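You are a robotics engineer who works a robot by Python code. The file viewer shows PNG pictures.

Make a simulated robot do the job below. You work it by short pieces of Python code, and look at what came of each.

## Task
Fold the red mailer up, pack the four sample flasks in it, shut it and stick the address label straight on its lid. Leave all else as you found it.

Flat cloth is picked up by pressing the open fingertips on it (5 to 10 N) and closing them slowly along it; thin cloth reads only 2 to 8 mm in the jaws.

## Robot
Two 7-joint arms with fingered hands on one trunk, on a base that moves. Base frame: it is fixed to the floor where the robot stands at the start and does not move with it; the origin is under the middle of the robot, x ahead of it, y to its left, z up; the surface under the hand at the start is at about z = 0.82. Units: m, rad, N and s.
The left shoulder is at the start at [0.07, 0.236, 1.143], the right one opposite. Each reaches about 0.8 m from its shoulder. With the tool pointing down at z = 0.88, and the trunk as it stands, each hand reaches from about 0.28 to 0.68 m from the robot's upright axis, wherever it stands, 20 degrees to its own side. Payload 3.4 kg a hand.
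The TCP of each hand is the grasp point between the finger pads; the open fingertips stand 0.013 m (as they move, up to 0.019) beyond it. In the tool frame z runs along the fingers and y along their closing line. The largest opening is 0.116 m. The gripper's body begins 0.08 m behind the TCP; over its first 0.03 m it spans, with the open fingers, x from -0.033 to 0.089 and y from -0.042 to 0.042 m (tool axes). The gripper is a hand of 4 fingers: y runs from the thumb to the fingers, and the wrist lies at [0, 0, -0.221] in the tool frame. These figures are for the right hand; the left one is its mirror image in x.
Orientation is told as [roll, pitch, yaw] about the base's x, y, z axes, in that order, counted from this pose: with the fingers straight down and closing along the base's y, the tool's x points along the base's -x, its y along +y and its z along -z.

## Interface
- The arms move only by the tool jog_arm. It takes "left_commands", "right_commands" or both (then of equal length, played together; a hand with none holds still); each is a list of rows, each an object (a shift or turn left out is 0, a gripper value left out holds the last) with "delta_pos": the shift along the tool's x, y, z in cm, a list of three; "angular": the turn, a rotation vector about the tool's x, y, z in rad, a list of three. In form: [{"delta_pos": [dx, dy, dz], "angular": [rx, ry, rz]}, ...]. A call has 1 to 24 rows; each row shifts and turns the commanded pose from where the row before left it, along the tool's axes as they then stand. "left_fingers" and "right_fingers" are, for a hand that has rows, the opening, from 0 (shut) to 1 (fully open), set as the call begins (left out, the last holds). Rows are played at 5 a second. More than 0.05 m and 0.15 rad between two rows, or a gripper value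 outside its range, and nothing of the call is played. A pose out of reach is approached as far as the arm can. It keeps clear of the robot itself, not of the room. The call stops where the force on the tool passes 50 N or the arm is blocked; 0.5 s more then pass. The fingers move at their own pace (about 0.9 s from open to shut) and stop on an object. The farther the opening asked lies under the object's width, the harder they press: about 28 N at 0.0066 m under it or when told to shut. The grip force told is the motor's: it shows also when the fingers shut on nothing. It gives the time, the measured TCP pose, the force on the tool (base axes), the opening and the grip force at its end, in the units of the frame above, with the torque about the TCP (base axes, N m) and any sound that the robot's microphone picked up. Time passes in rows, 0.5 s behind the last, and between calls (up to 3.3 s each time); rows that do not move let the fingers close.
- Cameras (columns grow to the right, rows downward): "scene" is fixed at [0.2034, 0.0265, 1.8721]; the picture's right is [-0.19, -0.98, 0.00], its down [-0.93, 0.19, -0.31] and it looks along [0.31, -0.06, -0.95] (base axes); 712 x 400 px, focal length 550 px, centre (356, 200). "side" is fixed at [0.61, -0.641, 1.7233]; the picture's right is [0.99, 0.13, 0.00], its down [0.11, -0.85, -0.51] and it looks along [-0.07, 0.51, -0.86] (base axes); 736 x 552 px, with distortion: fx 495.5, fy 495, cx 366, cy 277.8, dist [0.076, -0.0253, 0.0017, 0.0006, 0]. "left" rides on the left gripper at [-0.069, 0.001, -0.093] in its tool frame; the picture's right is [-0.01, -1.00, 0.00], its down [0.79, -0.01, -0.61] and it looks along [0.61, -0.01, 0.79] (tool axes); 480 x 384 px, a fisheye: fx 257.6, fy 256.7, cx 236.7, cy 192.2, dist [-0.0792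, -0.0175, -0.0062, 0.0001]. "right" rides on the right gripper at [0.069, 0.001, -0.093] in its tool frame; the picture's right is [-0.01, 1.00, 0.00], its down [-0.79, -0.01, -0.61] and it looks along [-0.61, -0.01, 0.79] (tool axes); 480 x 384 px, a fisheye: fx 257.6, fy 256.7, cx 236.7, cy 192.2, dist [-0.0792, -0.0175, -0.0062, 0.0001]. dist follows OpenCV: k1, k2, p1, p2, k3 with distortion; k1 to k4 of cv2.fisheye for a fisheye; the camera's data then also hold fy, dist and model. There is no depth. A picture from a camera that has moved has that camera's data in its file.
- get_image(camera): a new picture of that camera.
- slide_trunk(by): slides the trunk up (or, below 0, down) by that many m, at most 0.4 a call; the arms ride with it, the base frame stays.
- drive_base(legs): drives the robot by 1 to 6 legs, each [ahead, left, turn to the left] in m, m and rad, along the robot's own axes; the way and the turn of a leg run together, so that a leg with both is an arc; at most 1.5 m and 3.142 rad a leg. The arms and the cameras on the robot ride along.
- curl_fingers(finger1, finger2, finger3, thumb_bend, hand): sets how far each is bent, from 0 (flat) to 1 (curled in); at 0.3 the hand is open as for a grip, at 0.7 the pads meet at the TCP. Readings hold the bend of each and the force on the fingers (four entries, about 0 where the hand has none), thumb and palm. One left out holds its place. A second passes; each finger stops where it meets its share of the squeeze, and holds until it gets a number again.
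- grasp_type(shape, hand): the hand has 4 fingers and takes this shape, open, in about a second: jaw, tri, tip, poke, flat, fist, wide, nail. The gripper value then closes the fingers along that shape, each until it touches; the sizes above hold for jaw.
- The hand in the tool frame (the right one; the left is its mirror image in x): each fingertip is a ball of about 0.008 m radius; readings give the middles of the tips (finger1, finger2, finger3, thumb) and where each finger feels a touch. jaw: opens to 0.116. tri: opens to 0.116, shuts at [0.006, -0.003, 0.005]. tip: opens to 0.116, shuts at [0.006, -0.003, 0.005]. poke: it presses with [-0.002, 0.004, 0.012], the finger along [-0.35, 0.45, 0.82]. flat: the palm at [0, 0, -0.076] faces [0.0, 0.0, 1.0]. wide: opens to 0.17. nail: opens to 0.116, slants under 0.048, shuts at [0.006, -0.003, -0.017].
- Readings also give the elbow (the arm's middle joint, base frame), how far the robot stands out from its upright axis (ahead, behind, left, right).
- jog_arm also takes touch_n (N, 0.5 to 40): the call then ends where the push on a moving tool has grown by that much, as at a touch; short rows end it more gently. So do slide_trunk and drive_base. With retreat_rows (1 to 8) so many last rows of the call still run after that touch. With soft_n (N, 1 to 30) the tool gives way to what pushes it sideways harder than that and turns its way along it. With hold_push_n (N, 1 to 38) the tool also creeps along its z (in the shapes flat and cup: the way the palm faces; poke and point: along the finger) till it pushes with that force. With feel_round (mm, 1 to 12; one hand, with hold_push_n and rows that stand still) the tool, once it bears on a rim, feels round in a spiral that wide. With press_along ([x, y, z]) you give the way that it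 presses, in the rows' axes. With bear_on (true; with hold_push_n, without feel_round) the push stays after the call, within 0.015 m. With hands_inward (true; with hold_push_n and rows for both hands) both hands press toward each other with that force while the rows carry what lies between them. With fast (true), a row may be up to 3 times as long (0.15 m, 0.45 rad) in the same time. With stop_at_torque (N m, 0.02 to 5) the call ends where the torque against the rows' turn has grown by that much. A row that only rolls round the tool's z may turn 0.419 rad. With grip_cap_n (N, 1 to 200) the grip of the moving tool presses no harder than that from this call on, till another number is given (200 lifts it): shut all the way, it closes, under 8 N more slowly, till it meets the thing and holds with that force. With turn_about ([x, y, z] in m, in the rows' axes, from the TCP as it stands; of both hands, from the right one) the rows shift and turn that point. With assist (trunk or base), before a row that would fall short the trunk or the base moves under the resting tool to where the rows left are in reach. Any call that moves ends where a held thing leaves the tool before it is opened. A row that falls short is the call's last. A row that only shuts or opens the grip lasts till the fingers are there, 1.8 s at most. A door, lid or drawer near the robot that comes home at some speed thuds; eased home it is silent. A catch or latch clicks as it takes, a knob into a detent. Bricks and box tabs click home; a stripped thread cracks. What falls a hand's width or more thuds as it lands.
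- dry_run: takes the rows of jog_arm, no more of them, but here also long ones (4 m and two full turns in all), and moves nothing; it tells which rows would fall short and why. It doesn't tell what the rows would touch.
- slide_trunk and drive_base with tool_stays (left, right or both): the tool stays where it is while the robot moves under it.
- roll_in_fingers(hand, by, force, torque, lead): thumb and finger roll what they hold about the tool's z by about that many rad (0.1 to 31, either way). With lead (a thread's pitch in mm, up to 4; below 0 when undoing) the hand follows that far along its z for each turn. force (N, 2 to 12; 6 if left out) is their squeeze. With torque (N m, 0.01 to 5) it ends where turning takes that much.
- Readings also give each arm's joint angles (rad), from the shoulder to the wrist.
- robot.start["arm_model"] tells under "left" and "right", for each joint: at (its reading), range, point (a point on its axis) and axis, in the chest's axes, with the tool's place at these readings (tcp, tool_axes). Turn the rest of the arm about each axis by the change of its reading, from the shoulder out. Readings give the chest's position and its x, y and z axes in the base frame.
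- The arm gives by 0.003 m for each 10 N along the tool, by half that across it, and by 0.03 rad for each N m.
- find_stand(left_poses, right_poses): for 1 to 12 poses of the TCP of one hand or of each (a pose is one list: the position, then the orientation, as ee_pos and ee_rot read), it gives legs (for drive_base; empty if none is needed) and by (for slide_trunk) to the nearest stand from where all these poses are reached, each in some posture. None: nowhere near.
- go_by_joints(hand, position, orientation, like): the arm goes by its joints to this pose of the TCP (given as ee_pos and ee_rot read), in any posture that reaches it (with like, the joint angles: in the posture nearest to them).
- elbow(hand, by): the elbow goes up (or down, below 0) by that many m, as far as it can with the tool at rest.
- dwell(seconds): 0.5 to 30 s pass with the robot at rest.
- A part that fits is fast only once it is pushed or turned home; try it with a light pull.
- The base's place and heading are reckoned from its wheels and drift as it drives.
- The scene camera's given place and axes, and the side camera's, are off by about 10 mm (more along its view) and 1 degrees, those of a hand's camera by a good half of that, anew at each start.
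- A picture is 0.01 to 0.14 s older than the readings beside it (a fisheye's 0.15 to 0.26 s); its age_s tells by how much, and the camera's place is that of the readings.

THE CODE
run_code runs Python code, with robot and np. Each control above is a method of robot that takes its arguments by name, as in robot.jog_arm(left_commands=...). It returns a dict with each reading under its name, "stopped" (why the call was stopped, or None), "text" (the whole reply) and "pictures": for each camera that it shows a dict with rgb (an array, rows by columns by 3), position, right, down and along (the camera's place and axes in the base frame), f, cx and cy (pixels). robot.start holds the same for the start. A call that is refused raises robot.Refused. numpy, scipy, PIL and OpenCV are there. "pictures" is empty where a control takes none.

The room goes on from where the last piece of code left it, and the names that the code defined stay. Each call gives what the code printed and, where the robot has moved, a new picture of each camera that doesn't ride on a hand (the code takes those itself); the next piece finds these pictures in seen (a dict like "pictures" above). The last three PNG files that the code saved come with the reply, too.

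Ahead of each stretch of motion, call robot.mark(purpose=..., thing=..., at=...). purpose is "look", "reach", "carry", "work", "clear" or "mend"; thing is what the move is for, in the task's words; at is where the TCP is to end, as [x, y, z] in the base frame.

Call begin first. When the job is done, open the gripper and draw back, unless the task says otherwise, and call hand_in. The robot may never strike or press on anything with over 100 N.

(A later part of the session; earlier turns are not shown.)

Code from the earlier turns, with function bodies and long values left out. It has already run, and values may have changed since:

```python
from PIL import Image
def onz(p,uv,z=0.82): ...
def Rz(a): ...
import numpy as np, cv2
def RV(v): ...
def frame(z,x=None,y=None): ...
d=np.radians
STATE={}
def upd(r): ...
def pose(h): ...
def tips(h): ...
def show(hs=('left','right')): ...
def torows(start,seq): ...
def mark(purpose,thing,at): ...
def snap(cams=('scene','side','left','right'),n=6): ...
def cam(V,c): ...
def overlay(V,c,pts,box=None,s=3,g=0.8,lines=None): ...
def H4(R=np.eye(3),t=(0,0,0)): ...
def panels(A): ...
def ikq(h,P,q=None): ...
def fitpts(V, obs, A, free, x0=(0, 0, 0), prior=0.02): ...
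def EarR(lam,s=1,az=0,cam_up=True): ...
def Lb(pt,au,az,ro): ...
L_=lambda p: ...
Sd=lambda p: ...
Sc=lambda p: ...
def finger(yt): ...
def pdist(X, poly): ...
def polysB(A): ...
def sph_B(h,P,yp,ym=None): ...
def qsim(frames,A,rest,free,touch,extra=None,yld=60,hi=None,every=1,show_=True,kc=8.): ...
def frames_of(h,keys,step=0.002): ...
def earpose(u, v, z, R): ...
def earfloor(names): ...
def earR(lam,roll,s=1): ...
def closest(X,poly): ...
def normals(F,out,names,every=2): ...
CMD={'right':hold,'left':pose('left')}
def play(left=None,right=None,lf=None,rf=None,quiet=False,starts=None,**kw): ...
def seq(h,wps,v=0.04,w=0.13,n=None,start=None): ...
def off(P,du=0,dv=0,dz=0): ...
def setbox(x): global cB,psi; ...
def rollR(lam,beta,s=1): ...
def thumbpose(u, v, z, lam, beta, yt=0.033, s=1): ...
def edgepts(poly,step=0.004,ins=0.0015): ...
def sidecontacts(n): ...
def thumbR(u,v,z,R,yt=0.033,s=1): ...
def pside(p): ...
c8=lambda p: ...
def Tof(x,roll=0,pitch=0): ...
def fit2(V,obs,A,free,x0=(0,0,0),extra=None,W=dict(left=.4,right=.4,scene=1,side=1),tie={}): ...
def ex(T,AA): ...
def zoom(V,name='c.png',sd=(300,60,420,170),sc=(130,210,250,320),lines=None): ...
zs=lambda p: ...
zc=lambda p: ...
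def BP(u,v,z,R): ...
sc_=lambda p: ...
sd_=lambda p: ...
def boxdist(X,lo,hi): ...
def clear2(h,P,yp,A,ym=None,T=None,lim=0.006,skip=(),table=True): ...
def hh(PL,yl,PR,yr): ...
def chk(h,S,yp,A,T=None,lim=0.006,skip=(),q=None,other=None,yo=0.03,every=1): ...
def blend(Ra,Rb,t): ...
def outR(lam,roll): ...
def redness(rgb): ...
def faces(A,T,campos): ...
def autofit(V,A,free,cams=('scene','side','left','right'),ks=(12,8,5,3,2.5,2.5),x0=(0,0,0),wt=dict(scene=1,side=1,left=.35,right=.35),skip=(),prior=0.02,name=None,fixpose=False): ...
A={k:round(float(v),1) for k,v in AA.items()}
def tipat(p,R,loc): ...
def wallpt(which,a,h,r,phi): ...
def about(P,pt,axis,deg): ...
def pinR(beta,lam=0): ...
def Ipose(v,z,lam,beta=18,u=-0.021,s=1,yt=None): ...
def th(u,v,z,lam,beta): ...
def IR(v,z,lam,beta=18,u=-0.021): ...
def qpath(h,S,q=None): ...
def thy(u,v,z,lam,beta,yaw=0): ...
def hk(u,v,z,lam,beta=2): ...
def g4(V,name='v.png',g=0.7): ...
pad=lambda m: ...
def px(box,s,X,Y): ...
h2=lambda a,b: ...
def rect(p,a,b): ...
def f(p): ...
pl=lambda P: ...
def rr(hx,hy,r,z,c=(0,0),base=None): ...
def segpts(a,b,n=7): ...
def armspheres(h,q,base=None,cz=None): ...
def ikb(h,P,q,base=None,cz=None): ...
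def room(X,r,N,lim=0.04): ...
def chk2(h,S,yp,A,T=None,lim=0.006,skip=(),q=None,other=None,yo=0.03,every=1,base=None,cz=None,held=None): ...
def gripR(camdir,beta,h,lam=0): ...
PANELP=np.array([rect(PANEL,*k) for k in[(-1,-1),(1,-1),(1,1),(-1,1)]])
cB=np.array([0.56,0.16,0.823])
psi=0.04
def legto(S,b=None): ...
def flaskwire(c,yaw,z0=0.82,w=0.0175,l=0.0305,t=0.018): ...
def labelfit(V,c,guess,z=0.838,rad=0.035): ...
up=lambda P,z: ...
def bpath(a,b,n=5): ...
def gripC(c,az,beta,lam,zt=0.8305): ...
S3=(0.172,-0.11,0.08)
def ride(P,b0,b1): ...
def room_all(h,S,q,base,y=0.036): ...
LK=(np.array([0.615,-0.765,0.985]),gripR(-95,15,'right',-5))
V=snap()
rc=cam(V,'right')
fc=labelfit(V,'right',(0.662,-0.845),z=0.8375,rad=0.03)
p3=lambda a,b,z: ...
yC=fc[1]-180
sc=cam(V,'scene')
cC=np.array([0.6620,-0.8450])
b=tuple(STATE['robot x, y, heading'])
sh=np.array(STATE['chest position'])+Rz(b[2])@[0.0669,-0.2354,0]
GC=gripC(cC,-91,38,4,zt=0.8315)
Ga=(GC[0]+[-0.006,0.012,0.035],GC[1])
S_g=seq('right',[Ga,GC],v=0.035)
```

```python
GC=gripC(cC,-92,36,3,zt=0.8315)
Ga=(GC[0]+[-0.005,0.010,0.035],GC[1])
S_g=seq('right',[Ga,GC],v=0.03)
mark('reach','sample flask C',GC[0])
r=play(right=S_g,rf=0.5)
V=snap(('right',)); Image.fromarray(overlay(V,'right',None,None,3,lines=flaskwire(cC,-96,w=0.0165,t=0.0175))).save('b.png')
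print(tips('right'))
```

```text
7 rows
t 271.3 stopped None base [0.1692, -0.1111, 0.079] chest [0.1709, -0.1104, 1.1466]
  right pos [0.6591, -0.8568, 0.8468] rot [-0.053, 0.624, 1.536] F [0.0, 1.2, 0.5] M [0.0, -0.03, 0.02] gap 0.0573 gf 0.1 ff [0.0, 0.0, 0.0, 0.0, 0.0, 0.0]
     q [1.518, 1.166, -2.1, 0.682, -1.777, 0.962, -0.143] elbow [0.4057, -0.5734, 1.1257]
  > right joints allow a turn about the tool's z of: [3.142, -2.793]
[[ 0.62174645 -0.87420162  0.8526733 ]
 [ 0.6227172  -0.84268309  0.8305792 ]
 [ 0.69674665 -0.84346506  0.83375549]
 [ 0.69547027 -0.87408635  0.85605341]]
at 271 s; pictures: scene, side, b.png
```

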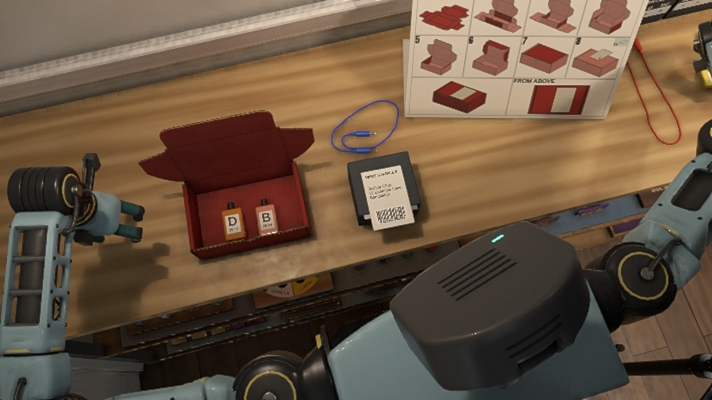

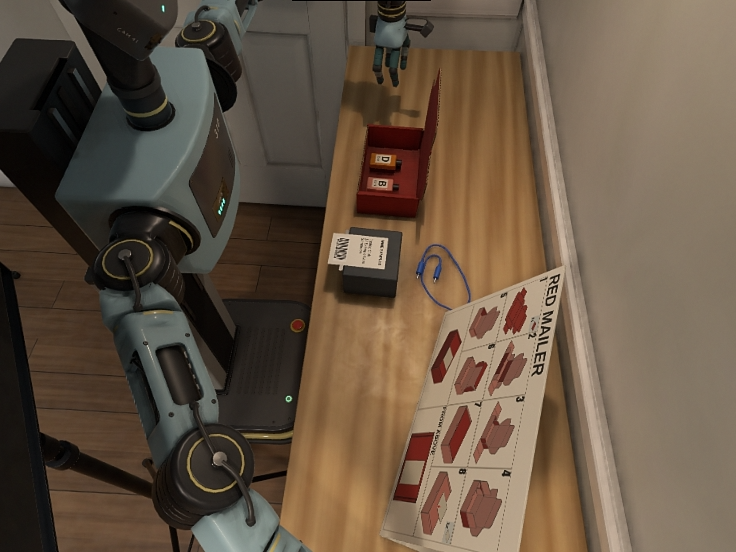

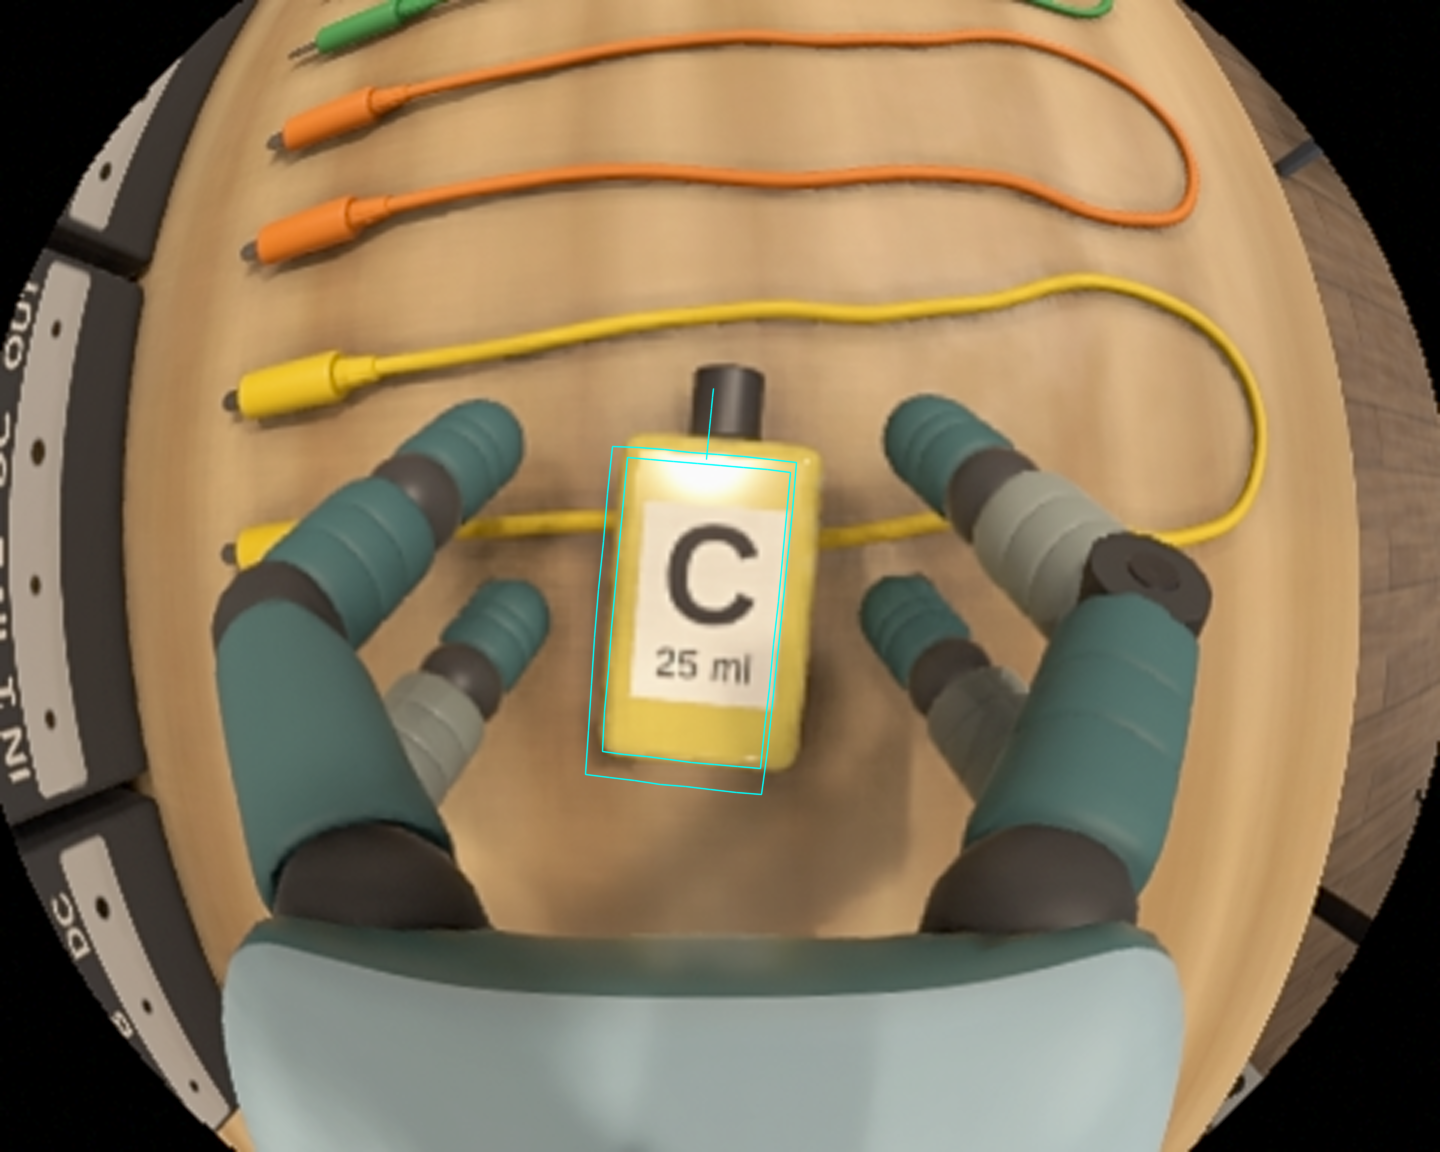

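```python
GC2=gripC(cC+[0,-0.002],-93.5,36,2.5,zt=0.8303)
mark('reach','sample flask C',GC2[0])
r=play(right=[GC2]*5,rf=0,grip_cap_n=16)
print(STATE['right_fingertips']); TC=tips('right')[1:3].mean(0); print(TC)
V=snap(('right',)); a=overlay(V,'right',None,None,2)
ff=STATE['right_finger forces']
if ff[1]>4 and ff[2]>4 and abs(STATE['right_fingertips'][1][1]-STATE['right_fingertips'][2][1])>0.04:
    LK2=(np.array([0.618,-0.775,0.985]),gripR(-93,18,'right',-5))
    S_l=seq('right',[(GC2[0]+[-0.003,0.006,0.03],GC2[1]),LK2],v=0.035)
    mark('carry','sample flask C',LK2[0])
    r=play(right=S_l)
V=snap(('right',)); Image.fromarray(np.hstack([a,overlay(V,'right',None,None,2)])).save('b.png')
```

```text
5 rows
t 272.9 stopped None base [0.1692, -0.1111, 0.079] chest [0.1711, -0.1103, 1.1466]
  right pos [0.66, -0.8594, 0.8462] rot [-0.04, 0.624, 1.514] F [0.1, -0.4, 1.3] M [0.01, 0.02, 0.04] gap 0.0268 gf 0.1 ff [0.1, 0.3, 0.1, 0.0, 0.0, 0.0]
     q [1.478, 1.112, -2.084, 0.585, -1.726, 0.976, -0.171] elbow [0.4192, -0.5642, 1.1199]
  > left_mean force: [0.2, 0.02, 0.18]
  > right_mean force: [-0.03, -0.04, 0.39]
  > right_touch: [-, [-0.0209, 0.0241, 0.01], -, -]
  > right joints allow a turn about the tool's z of: [3.142, -2.793]
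[[0.019, 0.0174, 0.0051], [-0.0196, 0.0252, 0.0048], [-0.0183, -0.0278, 0.0031], [0.0189, -0.0182, 0.004]]
[ 0.66219838 -0.84640071  0.83196692]
at 273 s; pictures: scene, side, b.png
```

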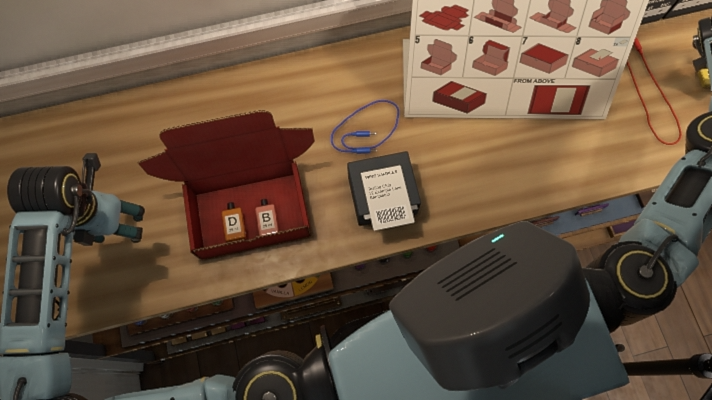

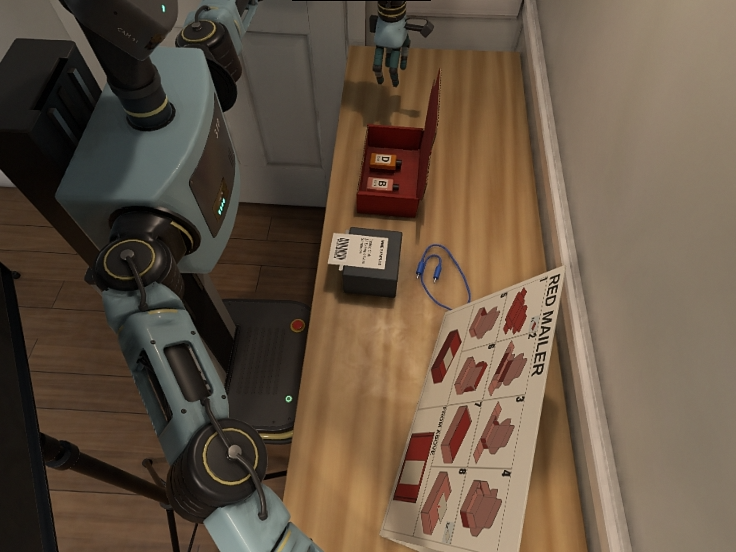

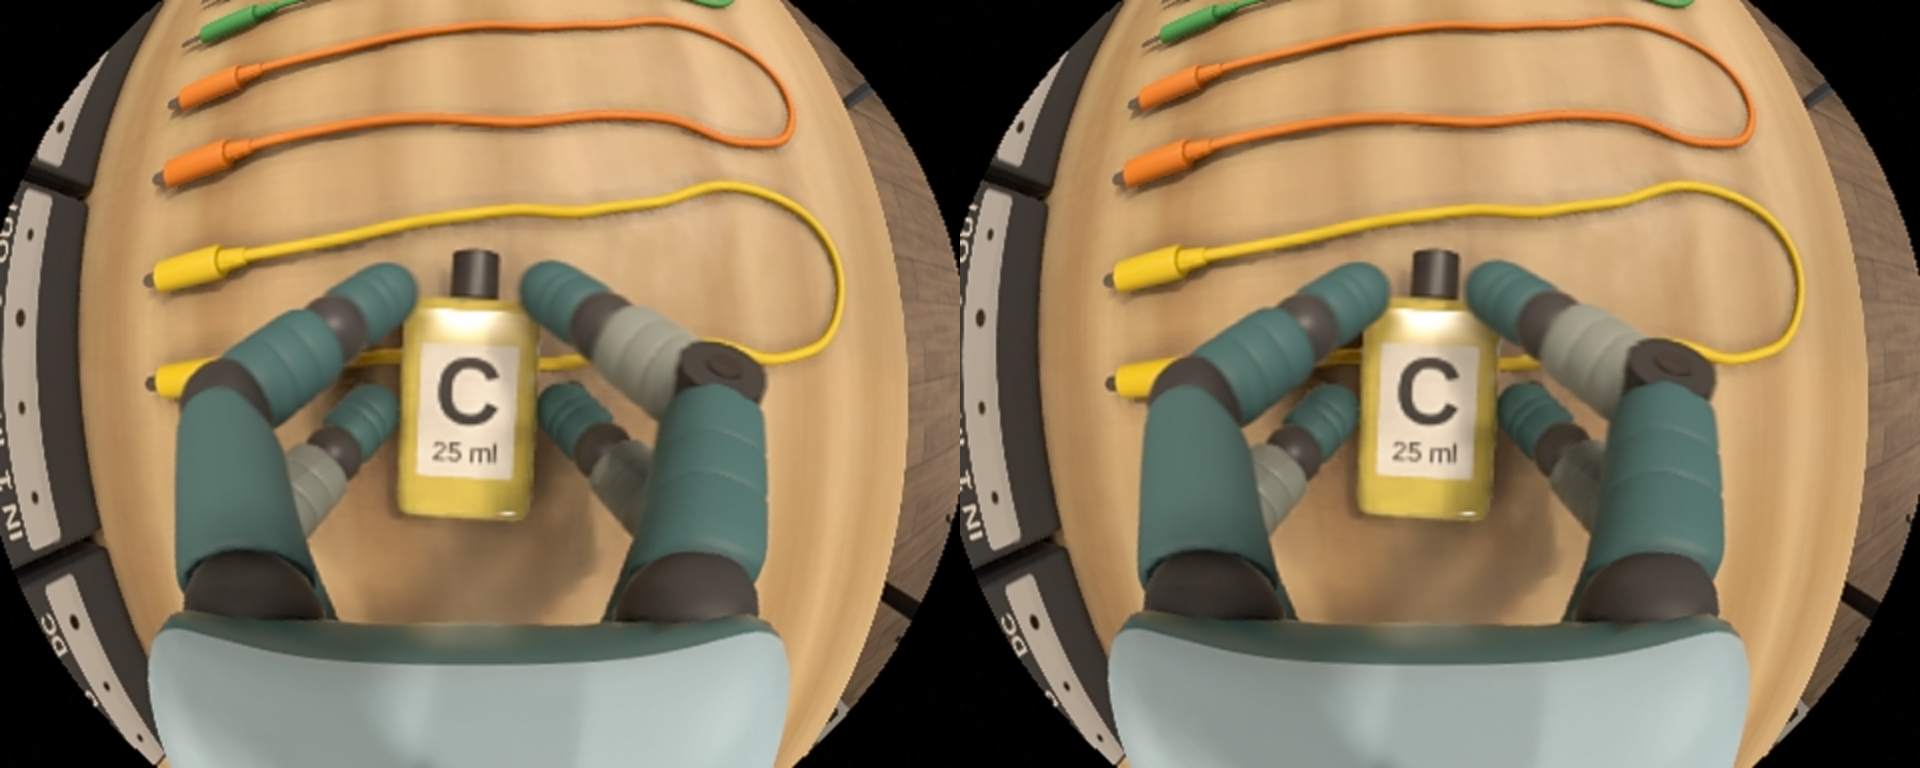

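```python
GC3=up(GC2,0.0005)
r=play(right=[GC3]*5,rf=0,grip_cap_n=16)
print(STATE['right_fingertips']); TC=tips('right')[1:3].mean(0); print(TC)
V=snap(('right',)); Image.fromarray(overlay(V,'right',None,None,2)).save('b.png')
```

```text
5 rows
t 276.4 stopped None base [0.1692, -0.1111, 0.079] chest [0.1712, -0.1104, 1.1466]
  right pos [0.6604, -0.8583, 0.8461] rot [-0.04, 0.624, 1.514] F [0.3, -0.7, -0.1] M [0.0, -0.04, -0.04] gap 0.0104 gf 15.9 ff [0.0, 14.2, 14.2, 0.0, 0.0, 0.0]
     q [1.484, 1.119, -2.087, 0.6, -1.735, 0.976, -0.161] elbow [0.4174, -0.5658, 1.1183]
  > left_mean force: [-0.11, 0.03, -0.09]
  > right_mean force: [0.19, -0.19, -0.23]
  > right_touch: [-, [-0.0177, 0.0183, 0.0047], [-0.0201, -0.0194, 0.0041], -]
  > right joints allow a turn about the tool's z of: [3.142, -2.793]
[[0.0193, 0.0043, 0.0042], [-0.0188, 0.023, 0.0041], [-0.0192, -0.025, 0.0045], [0.0189, -0.0073, 0.0039]]
[ 0.66230338 -0.84545498  0.83154415]
at 277 s; pictures: scene, side, b.png
```

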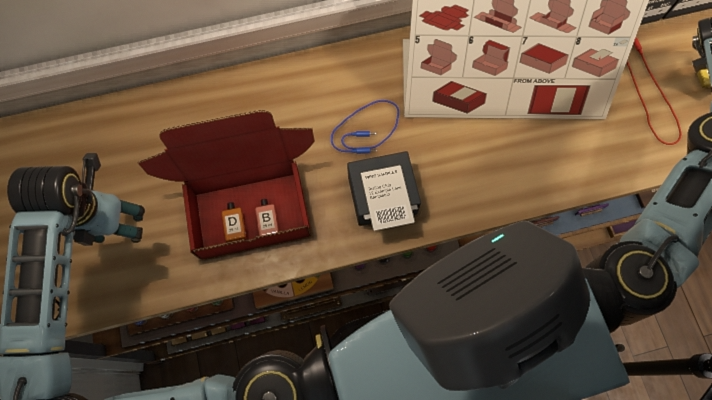

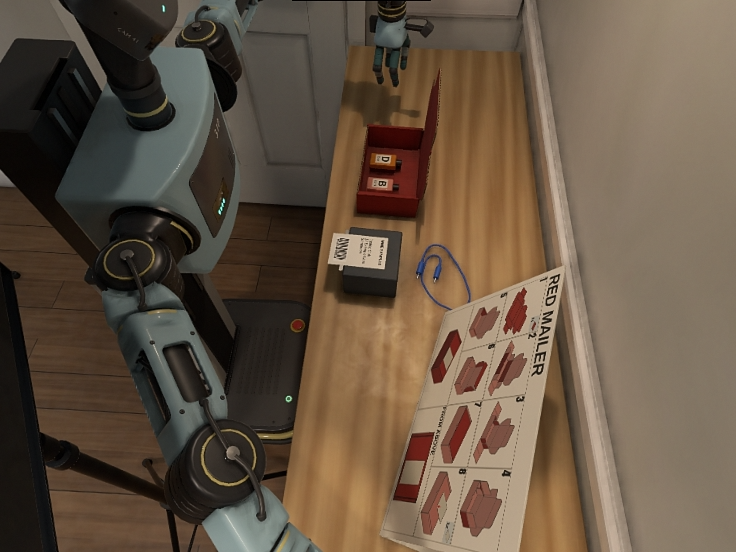

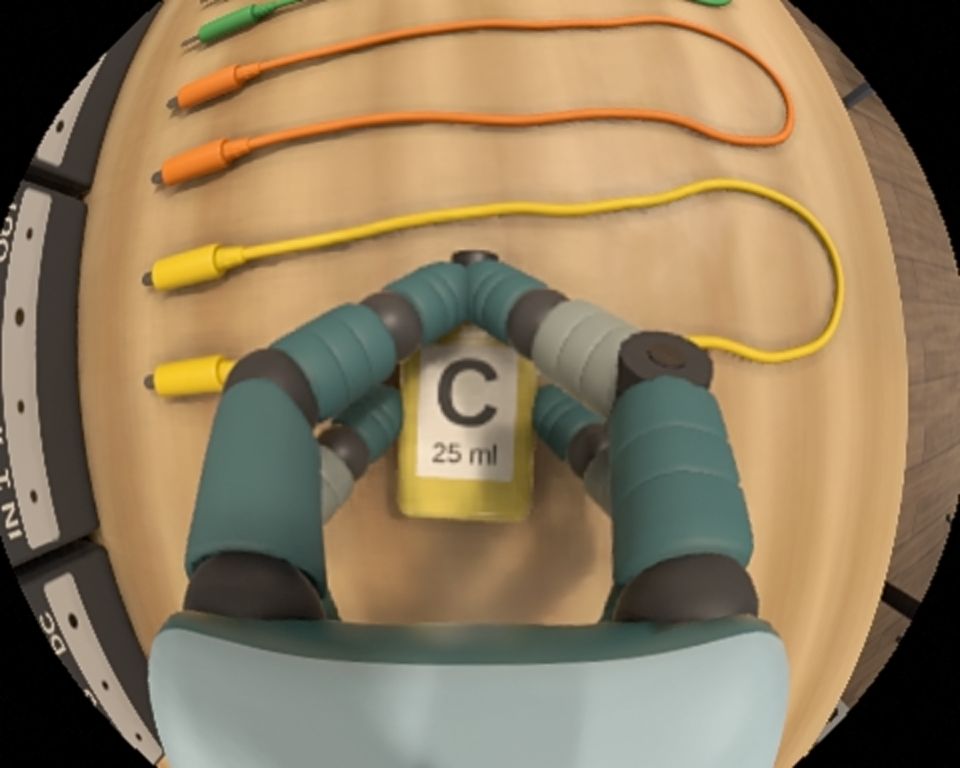

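```python
lib10='''
def TB(): return H4(Rz(psi),cB)
def flapP(h,AA,a=0.082,f=0.035,gam_=50,lead=0,camup=True):
    s=1 if h=='left' else -1; k='dustL' if s>0 else 'dustR'
    W=TB()@panels(AA)[k][0]; g=d(gam_)
    z=-np.array([np.cos(g),s*np.sin(g),0]); c=np.array([np.sin(g),-s*np.cos(g),0])*(1 if camup else -1)
    R=RV([s*d(lead),0,0])@frame(z,x=c if h=='right' else -c); p=np.array([0.131+a,s*(0.097+f),-0.0015])-0.005*R[:,2]
    return (W[:3,:3]@p+W[:3,3],W[:3,:3]@R)
def ikpath(h,S,q,base,cz):
    out=[]
    for P in S:
        q,e,el,wr=ikb(h,P,q,base,cz); out.append((q.copy(),e,el))
    return out
'''
open('/workdir/runs/start0/lib10.py','w').write(lib10); exec(lib10)
At={**A,'tuck':52}
AS=[{**At,'dustL':x_,'dustR':x_} for x_ in np.linspace(0,100,11)]+[{**At,'dustL':100,'dustR':100,'lid':l} for l in np.linspace(6,48,8)]
for base in [(0.0,0.15,0.0),(0.06,0.15,0.0),(-0.08,0.15,0.0)]:
  for cz in (1.143,1.03,0.95):
    for g_ in (40,50):
        S=[flapP('left',a_,gam_=g_) for a_ in AS]
        pre=seq('left',[S[0]],start=(np.array([0.5,0.4,0.96]),gripR(-30,3,'left')))
        o=ikpath('left',pre+S,np.array([1.74,1.14,-1.63,2.03,-1.49,1.58,-1.0]),base,cz)[len(pre):]
        print(base,cz,g_,'emax %.0f'%(1000*max(x_[1] for x_ in o)),'j5',[round(o[i][0][4],1) for i in(0,5,10,14,18)],'j6',[round(o[i][0][5],1) for i in(0,5,10,14,18)],'j7',[round(o[i][0][6],1) for i in(0,5,10,14,18)],'j4',[round(o[i][0][3],1) for i in(0,10,18)],'ely %.2f'%max(x_[2][1] for x_ in o),'elz %.2f'%o[-1][2][2])
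```

```text
(0.0, 0.15, 0.0) 1.143 40 emax 5 j5 [np.float64(-1.6), np.float64(-1.9), np.float64(-2.5), np.float64(-2.9), np.float64(-2.9)] j6 [np.float64(1.7), np.float64(1.3), np.float64(1.7), np.float64(1.5), np.float64(1.6)] j7 [np.float64(-3.0), np.float64(-1.5), np.float64(-0.5), np.float64(0.0), np.float64(1.1)] j4 [np.float64(0.4), np.float64(1.6), np.float64(2.0)] ely 0.55 elz 1.21
(0.0, 0.15, 0.0) 1.143 50 emax 14 j5 [np.float64(-1.6), np.float64(-2.0), np.float64(-2.9), np.float64(-2.9), np.float64(-2.9)] j6 [np.float64(1.7), np.float64(1.2), np.float64(1.7), np.float64(1.5), np.float64(1.8)] j7 [np.float64(-3.0), np.float64(-1.6), np.float64(-0.5), np.float64(0.5), np.float64(1.2)] j4 [np.float64(0.4), np.float64(1.8), np.float64(1.9)] ely 0.55 elz 1.18
(0.0, 0.15, 0.0) 1.03 40 emax 231 j5 [np.float64(-1.2), np.float64(-0.9), np.float64(-1.3), np.float64(-2.0), np.float64(-2.4)] j6 [np.float64(1.8), np.float64(1.6), np.float64(1.6), np.float64(1.6), np.float64(1.4)] j7 [np.float64(-3.0), np.float64(-2.2), np.float64(-1.0), np.float64(-0.8), np.float64(-0.6)] j4 [np.float64(0.1), np.float64(0.0), np.float64(0.0)] ely 0.44 elz 1.06
(0.0, 0.15, 0.0) 1.03 50 emax 12 j5 [np.float64(-1.1), np.float64(-1.5), np.float64(-2.1), np.float64(-2.7), np.float64(-2.9)] j6 [np.float64(1.7), np.float64(1.0), np.float64(1.5), np.float64(1.6), np.float64(1.7)] j7 [np.float64(-2.9), np.float64(-1.5), np.float64(-0.2), np.float64(0.2), np.float64(1.0)] j4 [np.float64(0.3), np.float64(1.7), np.float64(2.1)] ely 0.58 elz 1.15
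(0.0, 0.15, 0.0) 0.95 40 emax 218 j5 [np.float64(-1.2), np.float64(-1.3), np.float64(-1.7), np.float64(-1.9), np.float64(-2.1)] j6 [np.float64(1.9), np.float64(1.7), np.float64(1.7), np.float64(1.6), np.float64(1.5)] j7 [np.float64(-2.9), np.float64(-2.1), np.float64(-1.1), np.float64(-0.9), np.float64(-0.7)] j4 [np.float64(0.1), np.float64(0.0), np.float64(0.0)] ely 0.45 elz 1.04
(0.0, 0.15, 0.0) 0.95 50 emax 22 j5 [np.float64(-1.1), np.float64(-1.5), np.float64(-2.0), np.float64(-2.5), np.float64(-2.8)] j6 [np.float64(1.8), np.float64(1.2), np.float64(1.6), np.float64(1.6), np.float64(1.7)] j7 [np.float64(-2.8), np.float64(-1.5), np.float64(-0.3), np.float64(0.1), np.float64(0.7)] j4 [np.float64(0.4), np.float64(1.6), np.float64(2.2)] ely 0.57 elz 1.08
(0.06, 0.15, 0.0) 1.143 40 emax 0 j5 [np.float64(-1.0), np.float64(-1.7), np.float64(-2.1), np.float64(-2.7), np.float64(-2.9)] j6 [np.float64(1.4), np.float64(0.9), np.float64(1.5), np.float64(1.6), np.float64(1.8)] j7 [np.float64(-2.8), np.float64(-1.3), np.float64(-0.0), np.float64(0.4), np.float64(1.2)] j4 [np.float64(1.1), np.float64(1.9), np.float64(2.2)] ely 0.60 elz 1.20
(0.06, 0.15, 0.0) 1.143 50 emax 10 j5 [np.float64(-0.9), np.float64(-1.8), np.float64(-2.4), np.float64(-2.9), np.float64(-2.9)] j6 [np.float64(1.4), np.float64(0.7), np.float64(1.6), np.float64(1.7), np.float64(2.0)] j7 [np.float64(-2.9), np.float64(-1.2), np.float64(0.0), np.float64(0.6), np.float64(1.2)] j4 [np.float64(1.1), np.float64(2.0), np.float64(2.1)] ely 0.62 elz 1.17
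(0.06, 0.15, 0.0) 1.03 40 emax 0 j5 [np.float64(-1.0), np.float64(-1.5), np.float64(-1.8), np.float64(-2.3), np.float64(-2.9)] j6 [np.float64(1.6), np.float64(1.2), np.float64(1.6), np.float64(1.6), np.float64(1.8)] j7 [np.float64(-2.6), np.float64(-1.3), np.float64(-0.2), np.float64(0.3), np.float64(0.8)] j4 [np.float64(1.0), np.float64(1.8), np.float64(2.4)] ely 0.59 elz 1.12
(0.06, 0.15, 0.0) 1.03 50 emax 0 j5 [np.float64(-0.9), np.float64(-1.6), np.float64(-2.1), np.float64(-2.6), np.float64(-2.9)] j6 [np.float64(1.5), np.float64(1.0), np.float64(1.6), np.float64(1.7), np.float64(1.9)] j7 [np.float64(-2.7), np.float64(-1.3), np.float64(-0.0), np.float64(0.3), np.float64(1.0)] j4 [np.float64(1.0), np.float64(2.0), np.float64(2.3)] ely 0.61 elz 1.14
(0.06, 0.15, 0.0) 0.95 40 emax 0 j5 [np.float64(-1.0), np.float64(-1.4), np.float64(-1.7), np.float64(-2.1), np.float64(-2.7)] j6 [np.float64(1.8), np.float64(1.3), np.float64(1.6), np.float64(1.6), np.float64(1.8)] j7 [np.float64(-2.6), np.float64(-1.4), np.float64(-0.3), np.float64(0.1), np.float64(0.5)] j4 [np.float64(0.7), np.float64(1.7), np.float64(2.4)] ely 0.58 elz 1.05
(0.06, 0.15, 0.0) 0.95 50 emax 0 j5 [np.float64(-0.9), np.float64(-1.4), np.float64(-1.9), np.float64(-2.3), np.float64(-2.9)] j6 [np.float64(1.7), np.float64(1.1), np.float64(1.6), np.float64(1.7), np.float64(1.9)] j7 [np.float64(-2.6), np.float64(-1.3), np.float64(-0.2), np.float64(0.2), np.float64(0.7)] j4 [np.float64(0.8), np.float64(1.8), np.float64(2.4)] ely 0.60 elz 1.07
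(-0.08, 0.15, 0.0) 1.143 40 emax 138 j5 [np.float64(-1.2), np.float64(-1.3), np.float64(-1.7), np.float64(-2.3), np.float64(-2.9)] j6 [np.float64(1.5), np.float64(1.3), np.float64(1.2), np.float64(1.1), np.float64(1.1)] j7 [np.float64(-3.0), np.float64(-2.3), np.float64(-1.0), np.float64(-0.6), np.float64(0.8)] j4 [np.float64(0.1), np.float64(0.0), np.float64(0.0)] ely 0.44 elz 0.99
(-0.08, 0.15, 0.0) 1.143 50 emax 132 j5 [np.float64(-1.1), np.float64(-1.3), np.float64(-1.9), np.float64(-2.6), np.float64(-2.9)] j6 [np.float64(1.5), np.float64(1.2), np.float64(1.2), np.float64(1.0), np.float64(1.1)] j7 [np.float64(-3.0), np.float64(-2.5), np.float64(-0.8), np.float64(-0.3), np.float64(0.8)] j4 [np.float64(0.1), np.float64(0.0), np.float64(0.0)] ely 0.45 elz 0.99
(-0.08, 0.15, 0.0) 1.03 40 emax 164 j5 [np.float64(-1.1), np.float64(-1.3), np.float64(-1.6), np.float64(-2.0), np.float64(-2.9)] j6 [np.float64(1.6), np.float64(1.4), np.float64(1.4), np.float64(1.3), np.float64(1.1)] j7 [np.float64(-3.0), np.float64(-2.2), np.float64(-1.0), np.float64(-0.7), np.float64(0.7)] j4 [np.float64(0.1), np.float64(0.0), np.float64(0.0)] ely 0.44 elz 0.92
(-0.08, 0.15, 0.0) 1.03 50 emax 159 j5 [np.float64(-1.1), np.float64(-1.3), np.float64(-1.8), np.float64(-2.3), np.float64(-2.9)] j6 [np.float64(1.7), np.float64(1.3), np.float64(1.3), np.float64(1.2), np.float64(1.2)] j7 [np.float64(-3.0), np.float64(-2.3), np.float64(-1.0), np.float64(-0.6), np.float64(0.8)] j4 [np.float64(0.1), np.float64(0.0), np.float64(0.0)] ely 0.45 elz 0.92
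(-0.08, 0.15, 0.0) 0.95 40 emax 165 j5 [np.float64(-1.3), np.float64(-1.5), np.float64(-1.8), np.float64(-2.0), np.float64(-2.3)] j6 [np.float64(1.7), np.float64(1.5), np.float64(1.5), np.float64(1.4), np.float64(1.2)] j7 [np.float64(-2.8), np.float64(-2.2), np.float64(-1.1), np.float64(-0.9), np.float64(-0.6)] j4 [np.float64(0.3), np.float64(0.0), np.float64(0.0)] ely 0.40 elz 1.01
(-0.08, 0.15, 0.0) 0.95 50 emax 179 j5 [np.float64(-1.3), np.float64(-1.5), np.float64(-1.9), np.float64(-2.1), np.float64(-2.9)] j6 [np.float64(1.7), np.float64(1.4), np.float64(1.4), np.float64(1.3), np.float64(1.0)] j7 [np.float64(-2.9), np.float64(-2.2), np.float64(-1.0), np.float64(-0.7), np.float64(-0.1)] j4 [np.float64(0.1), np.float64(0.0), np.float64(0.0)] ely 0.45 elz 0.96
at 277 s; pictures: none, as the robot has not moved
```

```python
lib10+='''
def tuckP(h,AA,r=0.034,v=0.068,eps=22,lead=0,camup=False):
    s=1 if h=='left' else -1; W=TB()@panels(AA)['tuck'][0]; e=d(eps)
    z=-np.array([np.sin(e),s*np.cos(e),0]); c=np.array([np.cos(e),-s*np.sin(e),0])*(1 if camup else -1)
    R=RV([0,-d(lead),0])@frame(z,x=c if h=='right' else -c); p=np.array([0.261+r,s*v,-0.0015])-0.005*R[:,2]
    return (W[:3,:3]@p+W[:3,3],W[:3,:3]@R)
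def flappt(h,AA,a,f,o=0.0095):
    s=1 if h=='left' else -1; W=TB()@panels(AA)['dustL' if s>0 else 'dustR'][0]
    return W[:3,:3]@np.array([0.131+a,s*(0.097+f),-0.0015-o])+W[:3,3]
def upperrear(h,R,yt):
    # tool place of the camera-side fingertip on the rear (outer) jaw
    sy=np.sign(R[:,1]@(Rz(psi)@[1,0,0])); return np.array([0.019 if h=='right' else -0.019,sy*yt,0.005])
'''
open('/workdir/runs/start0/lib10.py','w').write(lib10); exec(lib10)
AT=[{**A,'tuck':t,'lid':A['lid']+15*min(1,t/90)} for t in np.linspace(0,105,8)]
At={**A,'tuck':52}
AF=[{**At,'dustL':x_,'dustR':x_} for x_ in np.linspace(0,75,6)]
AL=[{**At,'dustL':98,'dustR':98,'lid':l} for l in np.linspace(3,67,6)]
def jr(o): 
    Q=np.array([x_[0] for x_ in o]); return 'e%.0f j4 %.1f-%.1f j5 %.1f..%.1f j6 %.1f..%.1f j7 %.1f..%.1f ely %.2f..%.2f'%(1000*max(x_[1] for x_ in o),Q[:,3].min(),Q[:,3].max(),Q[:,4].min(),Q[:,4].max(),Q[:,5].min(),Q[:,5].max(),Q[:,6].min(),Q[:,6].max(),min(x_[2][1] for x_ in o),max(x_[2][1] for x_ in o))
def chain(h,P0,q,base,cz,stages):
    for nm,wps in stages:
        S=seq(h,wps,start=P0); o=ikpath(h,S,q,base,cz); q=o[-1][0]; P0=S[-1]; print('  ',h,nm,len(S),jr(o))
for base in [(0.085,0.13,0.0),(0.11,0.13,0.0)]:
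  for cz in (1.143,):
    print(base,cz)
    for h in('left','right'):
        Rv=flapP(h,At,gam_=48)[1]; Y=[(flappt(h,a_,0.092,0.028)-Rv@upperrear(h,Rv,0.036),Rv) for a_ in AL]
        st=[('toF',[flapP(h,At,gam_=52)]),('F',[flapP(h,a_,gam_=52) for a_ in AF[1:]]),('back',Y[:1]),('Y',Y[1:])]
        if h=='left':
            st=[('toT',[tuckP(h,AT[0])]),('T1',[tuckP(h,a_) for a_ in AT[1:]])]+st+[('stop',[BP(0.115,0.07,0.045,gripR(-90,20,'left'))])]
            chain(h,pose('left'),np.array([1.74,1.14,-1.63,2.03,-1.49,1.58,-1.0]),base,cz,st)
        else:
            st+=[('T2',[BP(-0.05,0.0,0.12,gripR(90,0,'right',25))])]
            chain(h,BP(-0.02,-0.03,0.1,gripR(0,30,'right')),np.array([1.8,0.1,-1.93,1.6,-1.6,1.2,0.1]),base,cz,st)
```

```text
(0.085, 0.13, 0.0) 1.143
   left toT 18 e0 j4 1.1-1.9 j5 -1.5..-0.5 j6 1.2..1.7 j7 -0.9..0.3 ely 0.53..0.59
   left T1 17 e0 j4 1.3-2.0 j5 -0.6..-0.2 j6 0.5..1.2 j7 -2.3..0.2 ely 0.56..0.62
   left toF 12 e0 j4 1.2-1.8 j5 -1.1..-0.3 j6 0.7..1.5 j7 -2.8..-2.3 ely 0.55..0.59
   left F 11 e0 j4 1.3-2.3 j5 -2.4..-1.1 j6 0.8..1.4 j7 -2.7..-0.6 ely 0.56..0.61
   left back 11 e0 j4 1.6-2.3 j5 -2.4..-1.1 j6 0.8..1.3 j7 -2.6..-0.7 ely 0.59..0.62
   left Y 3 e0 j4 1.8-1.9 j5 -1.1..-1.0 j6 1.1..1.2 j7 -2.7..-2.6 ely 0.60..0.61
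   left stop 6 e0 j4 1.0-1.8 j5 -1.6..-1.1 j6 1.1..1.4 j7 -2.6..-2.5 ely 0.46..0.60
   right toF 14 e0 j4 1.2-2.1 j5 -2.0..-0.7 j6 0.5..1.2 j7 -2.8..0.2 ely -0.29..-0.15
   right F 11 e0 j4 1.3-2.2 j5 -2.3..-0.7 j6 0.4..1.1 j7 -2.8..-0.0 ely -0.31..-0.26
   right back 11 e0 j4 1.6-2.2 j5 -2.3..-0.7 j6 0.4..1.0 j7 -2.7..-0.1 ely -0.31..-0.27
   right Y 3 e0 j4 1.8-1.9 j5 -0.8..-0.8 j6 0.8..0.9 j7 -2.7..-2.7 ely -0.32..-0.31
   right T2 8 e0 j4 1.0-1.9 j5 -0.9..-0.8 j6 0.8..1.6 j7 -2.6..-2.2 ely -0.31..-0.06
(0.11, 0.13, 0.0) 1.143
   left toT 18 e0 j4 1.3-2.0 j5 -1.4..-0.5 j6 1.1..1.6 j7 -0.8..0.3 ely 0.55..0.60
   left T1 17 e0 j4 1.5-2.1 j5 -0.6..0.0 j6 0.5..1.1 j7 -2.5..0.2 ely 0.57..0.63
   left toF 12 e0 j4 1.4-1.9 j5 -1.0..-0.1 j6 0.7..1.4 j7 -2.7..-2.4 ely 0.57..0.61
   left F 11 e0 j4 1.5-2.4 j5 -2.4..-1.0 j6 0.8..1.3 j7 -2.7..-0.5 ely 0.58..0.62
   left back 11 e0 j4 1.8-2.4 j5 -2.4..-1.0 j6 0.8..1.2 j7 -2.6..-0.6 ely 0.60..0.62
   left Y 3 e0 j4 1.9-2.0 j5 -1.0..-1.0 j6 1.0..1.2 j7 -2.7..-2.6 ely 0.61..0.62
   left stop 6 e0 j4 1.2-2.0 j5 -1.5..-1.1 j6 1.0..1.4 j7 -2.6..-2.5 ely 0.48..0.61
   right toF 14 e0 j4 1.4-2.2 j5 -2.0..-0.7 j6 0.4..1.2 j7 -2.8..0.3 ely -0.30..-0.15
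   right F 11 e0 j4 1.5-2.3 j5 -2.4..-0.7 j6 0.4..1.1 j7 -2.7..0.0 ely -0.32..-0.27
   right back 11 e0 j4 1.8-2.3 j5 -2.4..-0.7 j6 0.4..1.0 j7 -2.7..-0.1 ely -0.32..-0.28
   right Y 3 e0 j4 1.9-2.0 j5 -0.9..-0.8 j6 0.7..0.9 j7 -2.7..-2.6 ely -0.33..-0.32
   right T2 8 e0 j4 1.2-2.0 j5 -0.9..-0.7 j6 0.7..1.5 j7 -2.6..-2.1 ely -0.32..-0.08
at 277 s; pictures: none, as the robot has not moved
```

```python
Gc=pose('right'); TCl=Gc[1].T@(np.r_[TC[:2],0.829]-Gc[0]); RCl=Gc[1].T@Rz(d(-96))   # flask centre and axes in the tool frame
LK2=(np.array([0.618,-0.775,0.985]),gripR(-93,18,'right',-5))
S_l=seq('right',[(GC3[0]+[-0.003,0.006,0.03],GC3[1]),LK2],v=0.035)
mark('carry','sample flask C',LK2[0])
r=play(right=S_l)
V=snap(('right',)); Image.fromarray(overlay(V,'right',None,None,2)).save('b.png')
S4=(0.095,0.10,0.0); b=tuple(STATE['robot x, y, heading']); print(legto(S4))
for bb in bpath(b,S4,5):
    q=room_all('right',[ride(LK2,b,bb)],None,bb)
    col=np.array([[-0.18,-0.115,1.2],[-0.06,-0.15,1.2]])@Rz(bb[2]).T+[bb[0],bb[1],0]; print('   col',pdist(col,PANELP).round(3))
```

```text
6 rows
t 278.3 stopped None base [0.1692, -0.1111, 0.079] chest [0.1709, -0.1105, 1.1466]
  right pos [0.6189, -0.7762, 0.9848] rot [0.086, 0.315, 1.52] F [0.0, 0.3, -0.6] M [0.02, 0.03, 0.04] gap 0.0104 gf 16.1 ff [0.0, 14.2, 14.4, 0.1, 0.0, 0.1]
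     q [1.998, 1.375, -1.944, 1.026, -1.854, 1.66, -0.246] elbow [0.3555, -0.595, 1.1694]
  > right_touch: [-, [-0.018, 0.018, 0.0052], [-0.0194, -0.0196, 0.0043], -]
  > right joints allow a turn about the tool's z of: [3.142, -2.618]
[-0.0658, 0.2139, -0.079]
0 [ 0.593 -0.74   0.985] e0 [ 1.98  1.34 -1.95  0.98 -1.84  1.65 -0.25] [ 0.34 -0.55  1.17] elb-PANEL:78
   col [0.09 0.14]
0 [ 0.567 -0.704  0.985] e0 [ 1.98  1.34 -1.95  0.98 -1.84  1.65 -0.25] [ 0.31 -0.51  1.17] elb-PANEL:81
   col [0.135 0.152]
0 [ 0.542 -0.669  0.985] e0 [ 1.98  1.34 -1.95  0.98 -1.84  1.65 -0.25] [ 0.29 -0.47  1.17] elb-PANEL:85
   col [0.182 0.175]
0 [ 0.516 -0.633  0.985] e0 [ 1.98  1.34 -1.95  0.98 -1.84  1.65 -0.25] [ 0.27 -0.43  1.17] elb-PANEL:88
   col [0.229 0.206]
0 [ 0.49  -0.597  0.985] e0 [ 1.98  1.34 -1.95  0.98 -1.83  1.65 -0.25] [ 0.25 -0.4   1.17] 
   col [0.277 0.242]
at 278 s; pictures: scene, side, b.png
```

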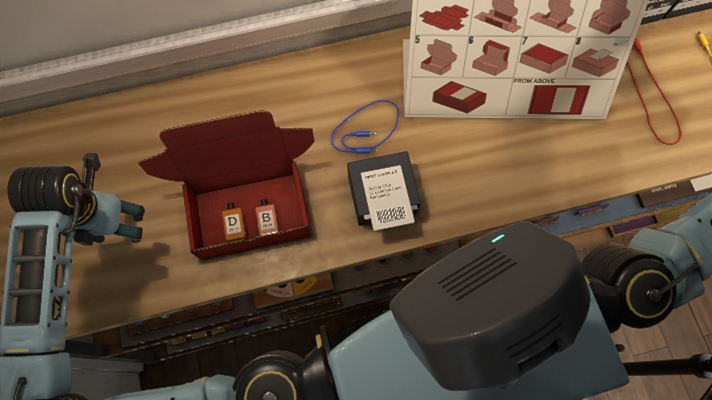

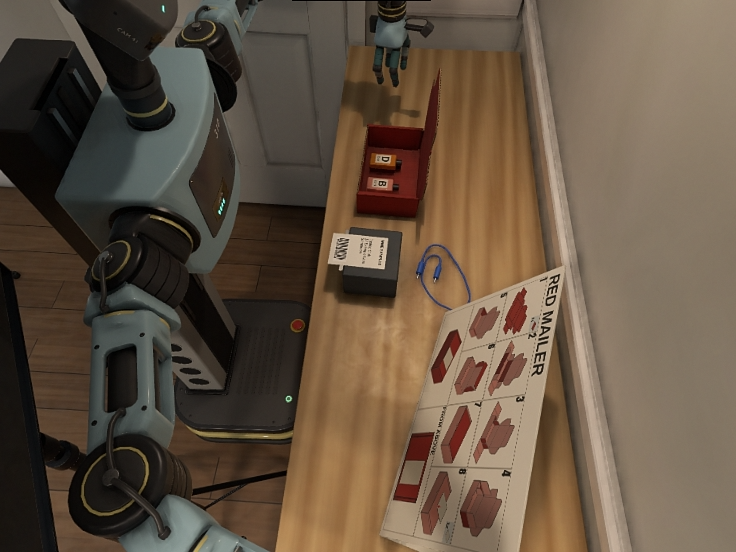

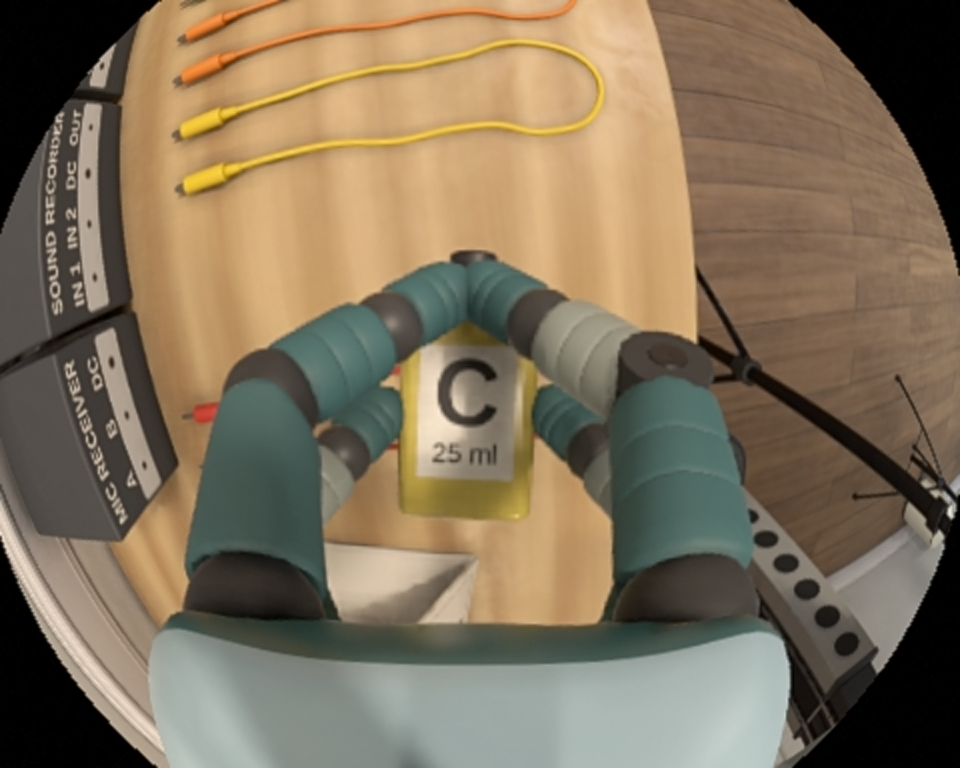

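```python
mark('carry','sample flask C',ride(LK2,b,S4)[0])
r=upd(robot.drive_base(legs=[legto(S4)],tool_stays='left')); show()
CMD['left']=pose('left'); CMD['right']=pose('right')
V=snap(); x,T,AA=autofit(V,A,['back','lid'],cams=('scene','side','left'),name='a.png')
xl,_,_=autofit(V,AA,[],cams=('left',),x0=x); xf,_,_=autofit(V,AA,[],cams=('scene','side'),x0=x)
print(labelfit(V,'scene',(0.542,0.139),z=0.8405,rad=0.026))
```

```text
t 287.0 stopped None base [0.0986, 0.0974, -0.003] chest [0.0984, 0.0954, 1.1464]
  left pos [0.5427, 0.3714, 0.9629] rot [-0.005, -0.053, -0.207] F [0.1, -0.6, -0.4] M [0.0, 0.01, 0.0] gap 0.0452 gf 0.1 ff [0.1, 0.1, 0.0, 0.1, 0.1, 0.0]
     q [1.663, 1.173, -1.555, 1.97, -1.525, 1.6, -0.981] elbow [0.2952, 0.572, 1.1609]
  right pos [0.4915, -0.6024, 0.9847] rot [0.087, 0.313, 1.442] F [-0.1, -0.1, 0.5] M [-0.01, -0.03, 0.01] gap 0.0104 gf 15.8 ff [0.1, 14.2, 14.3, 0.1, 0.1, 0.0]
     q [1.998, 1.377, -1.943, 1.026, -1.852, 1.662, -0.246] elbow [0.2446, -0.4049, 1.1693]
  > right_touch: [-, [-0.0173, 0.0186, 0.0045], [-0.018, -0.0203, 0.0038], -]
pose [ 0.0001  0.0001 -0.001 ] {'back': 84.8, 'lid': 1.3} n 1017 med 0.43
Traceback (most recent call last):
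  File "code191", line 5, in <module>
    xl,_,_=autofit(V,AA,[],cams=('left',),x0=x); xf,_,_=autofit(V,AA,[],cams=('scene','side'),x0=x)
           ~~~~~~~^^^^^^^^^^^^^^^^^^^^^^^^^^^^^
ValueError: Inconsistent shapes between `x_scale` and `x0`.
at 288 s; pictures: scene, side, a.png, h_a.png
```

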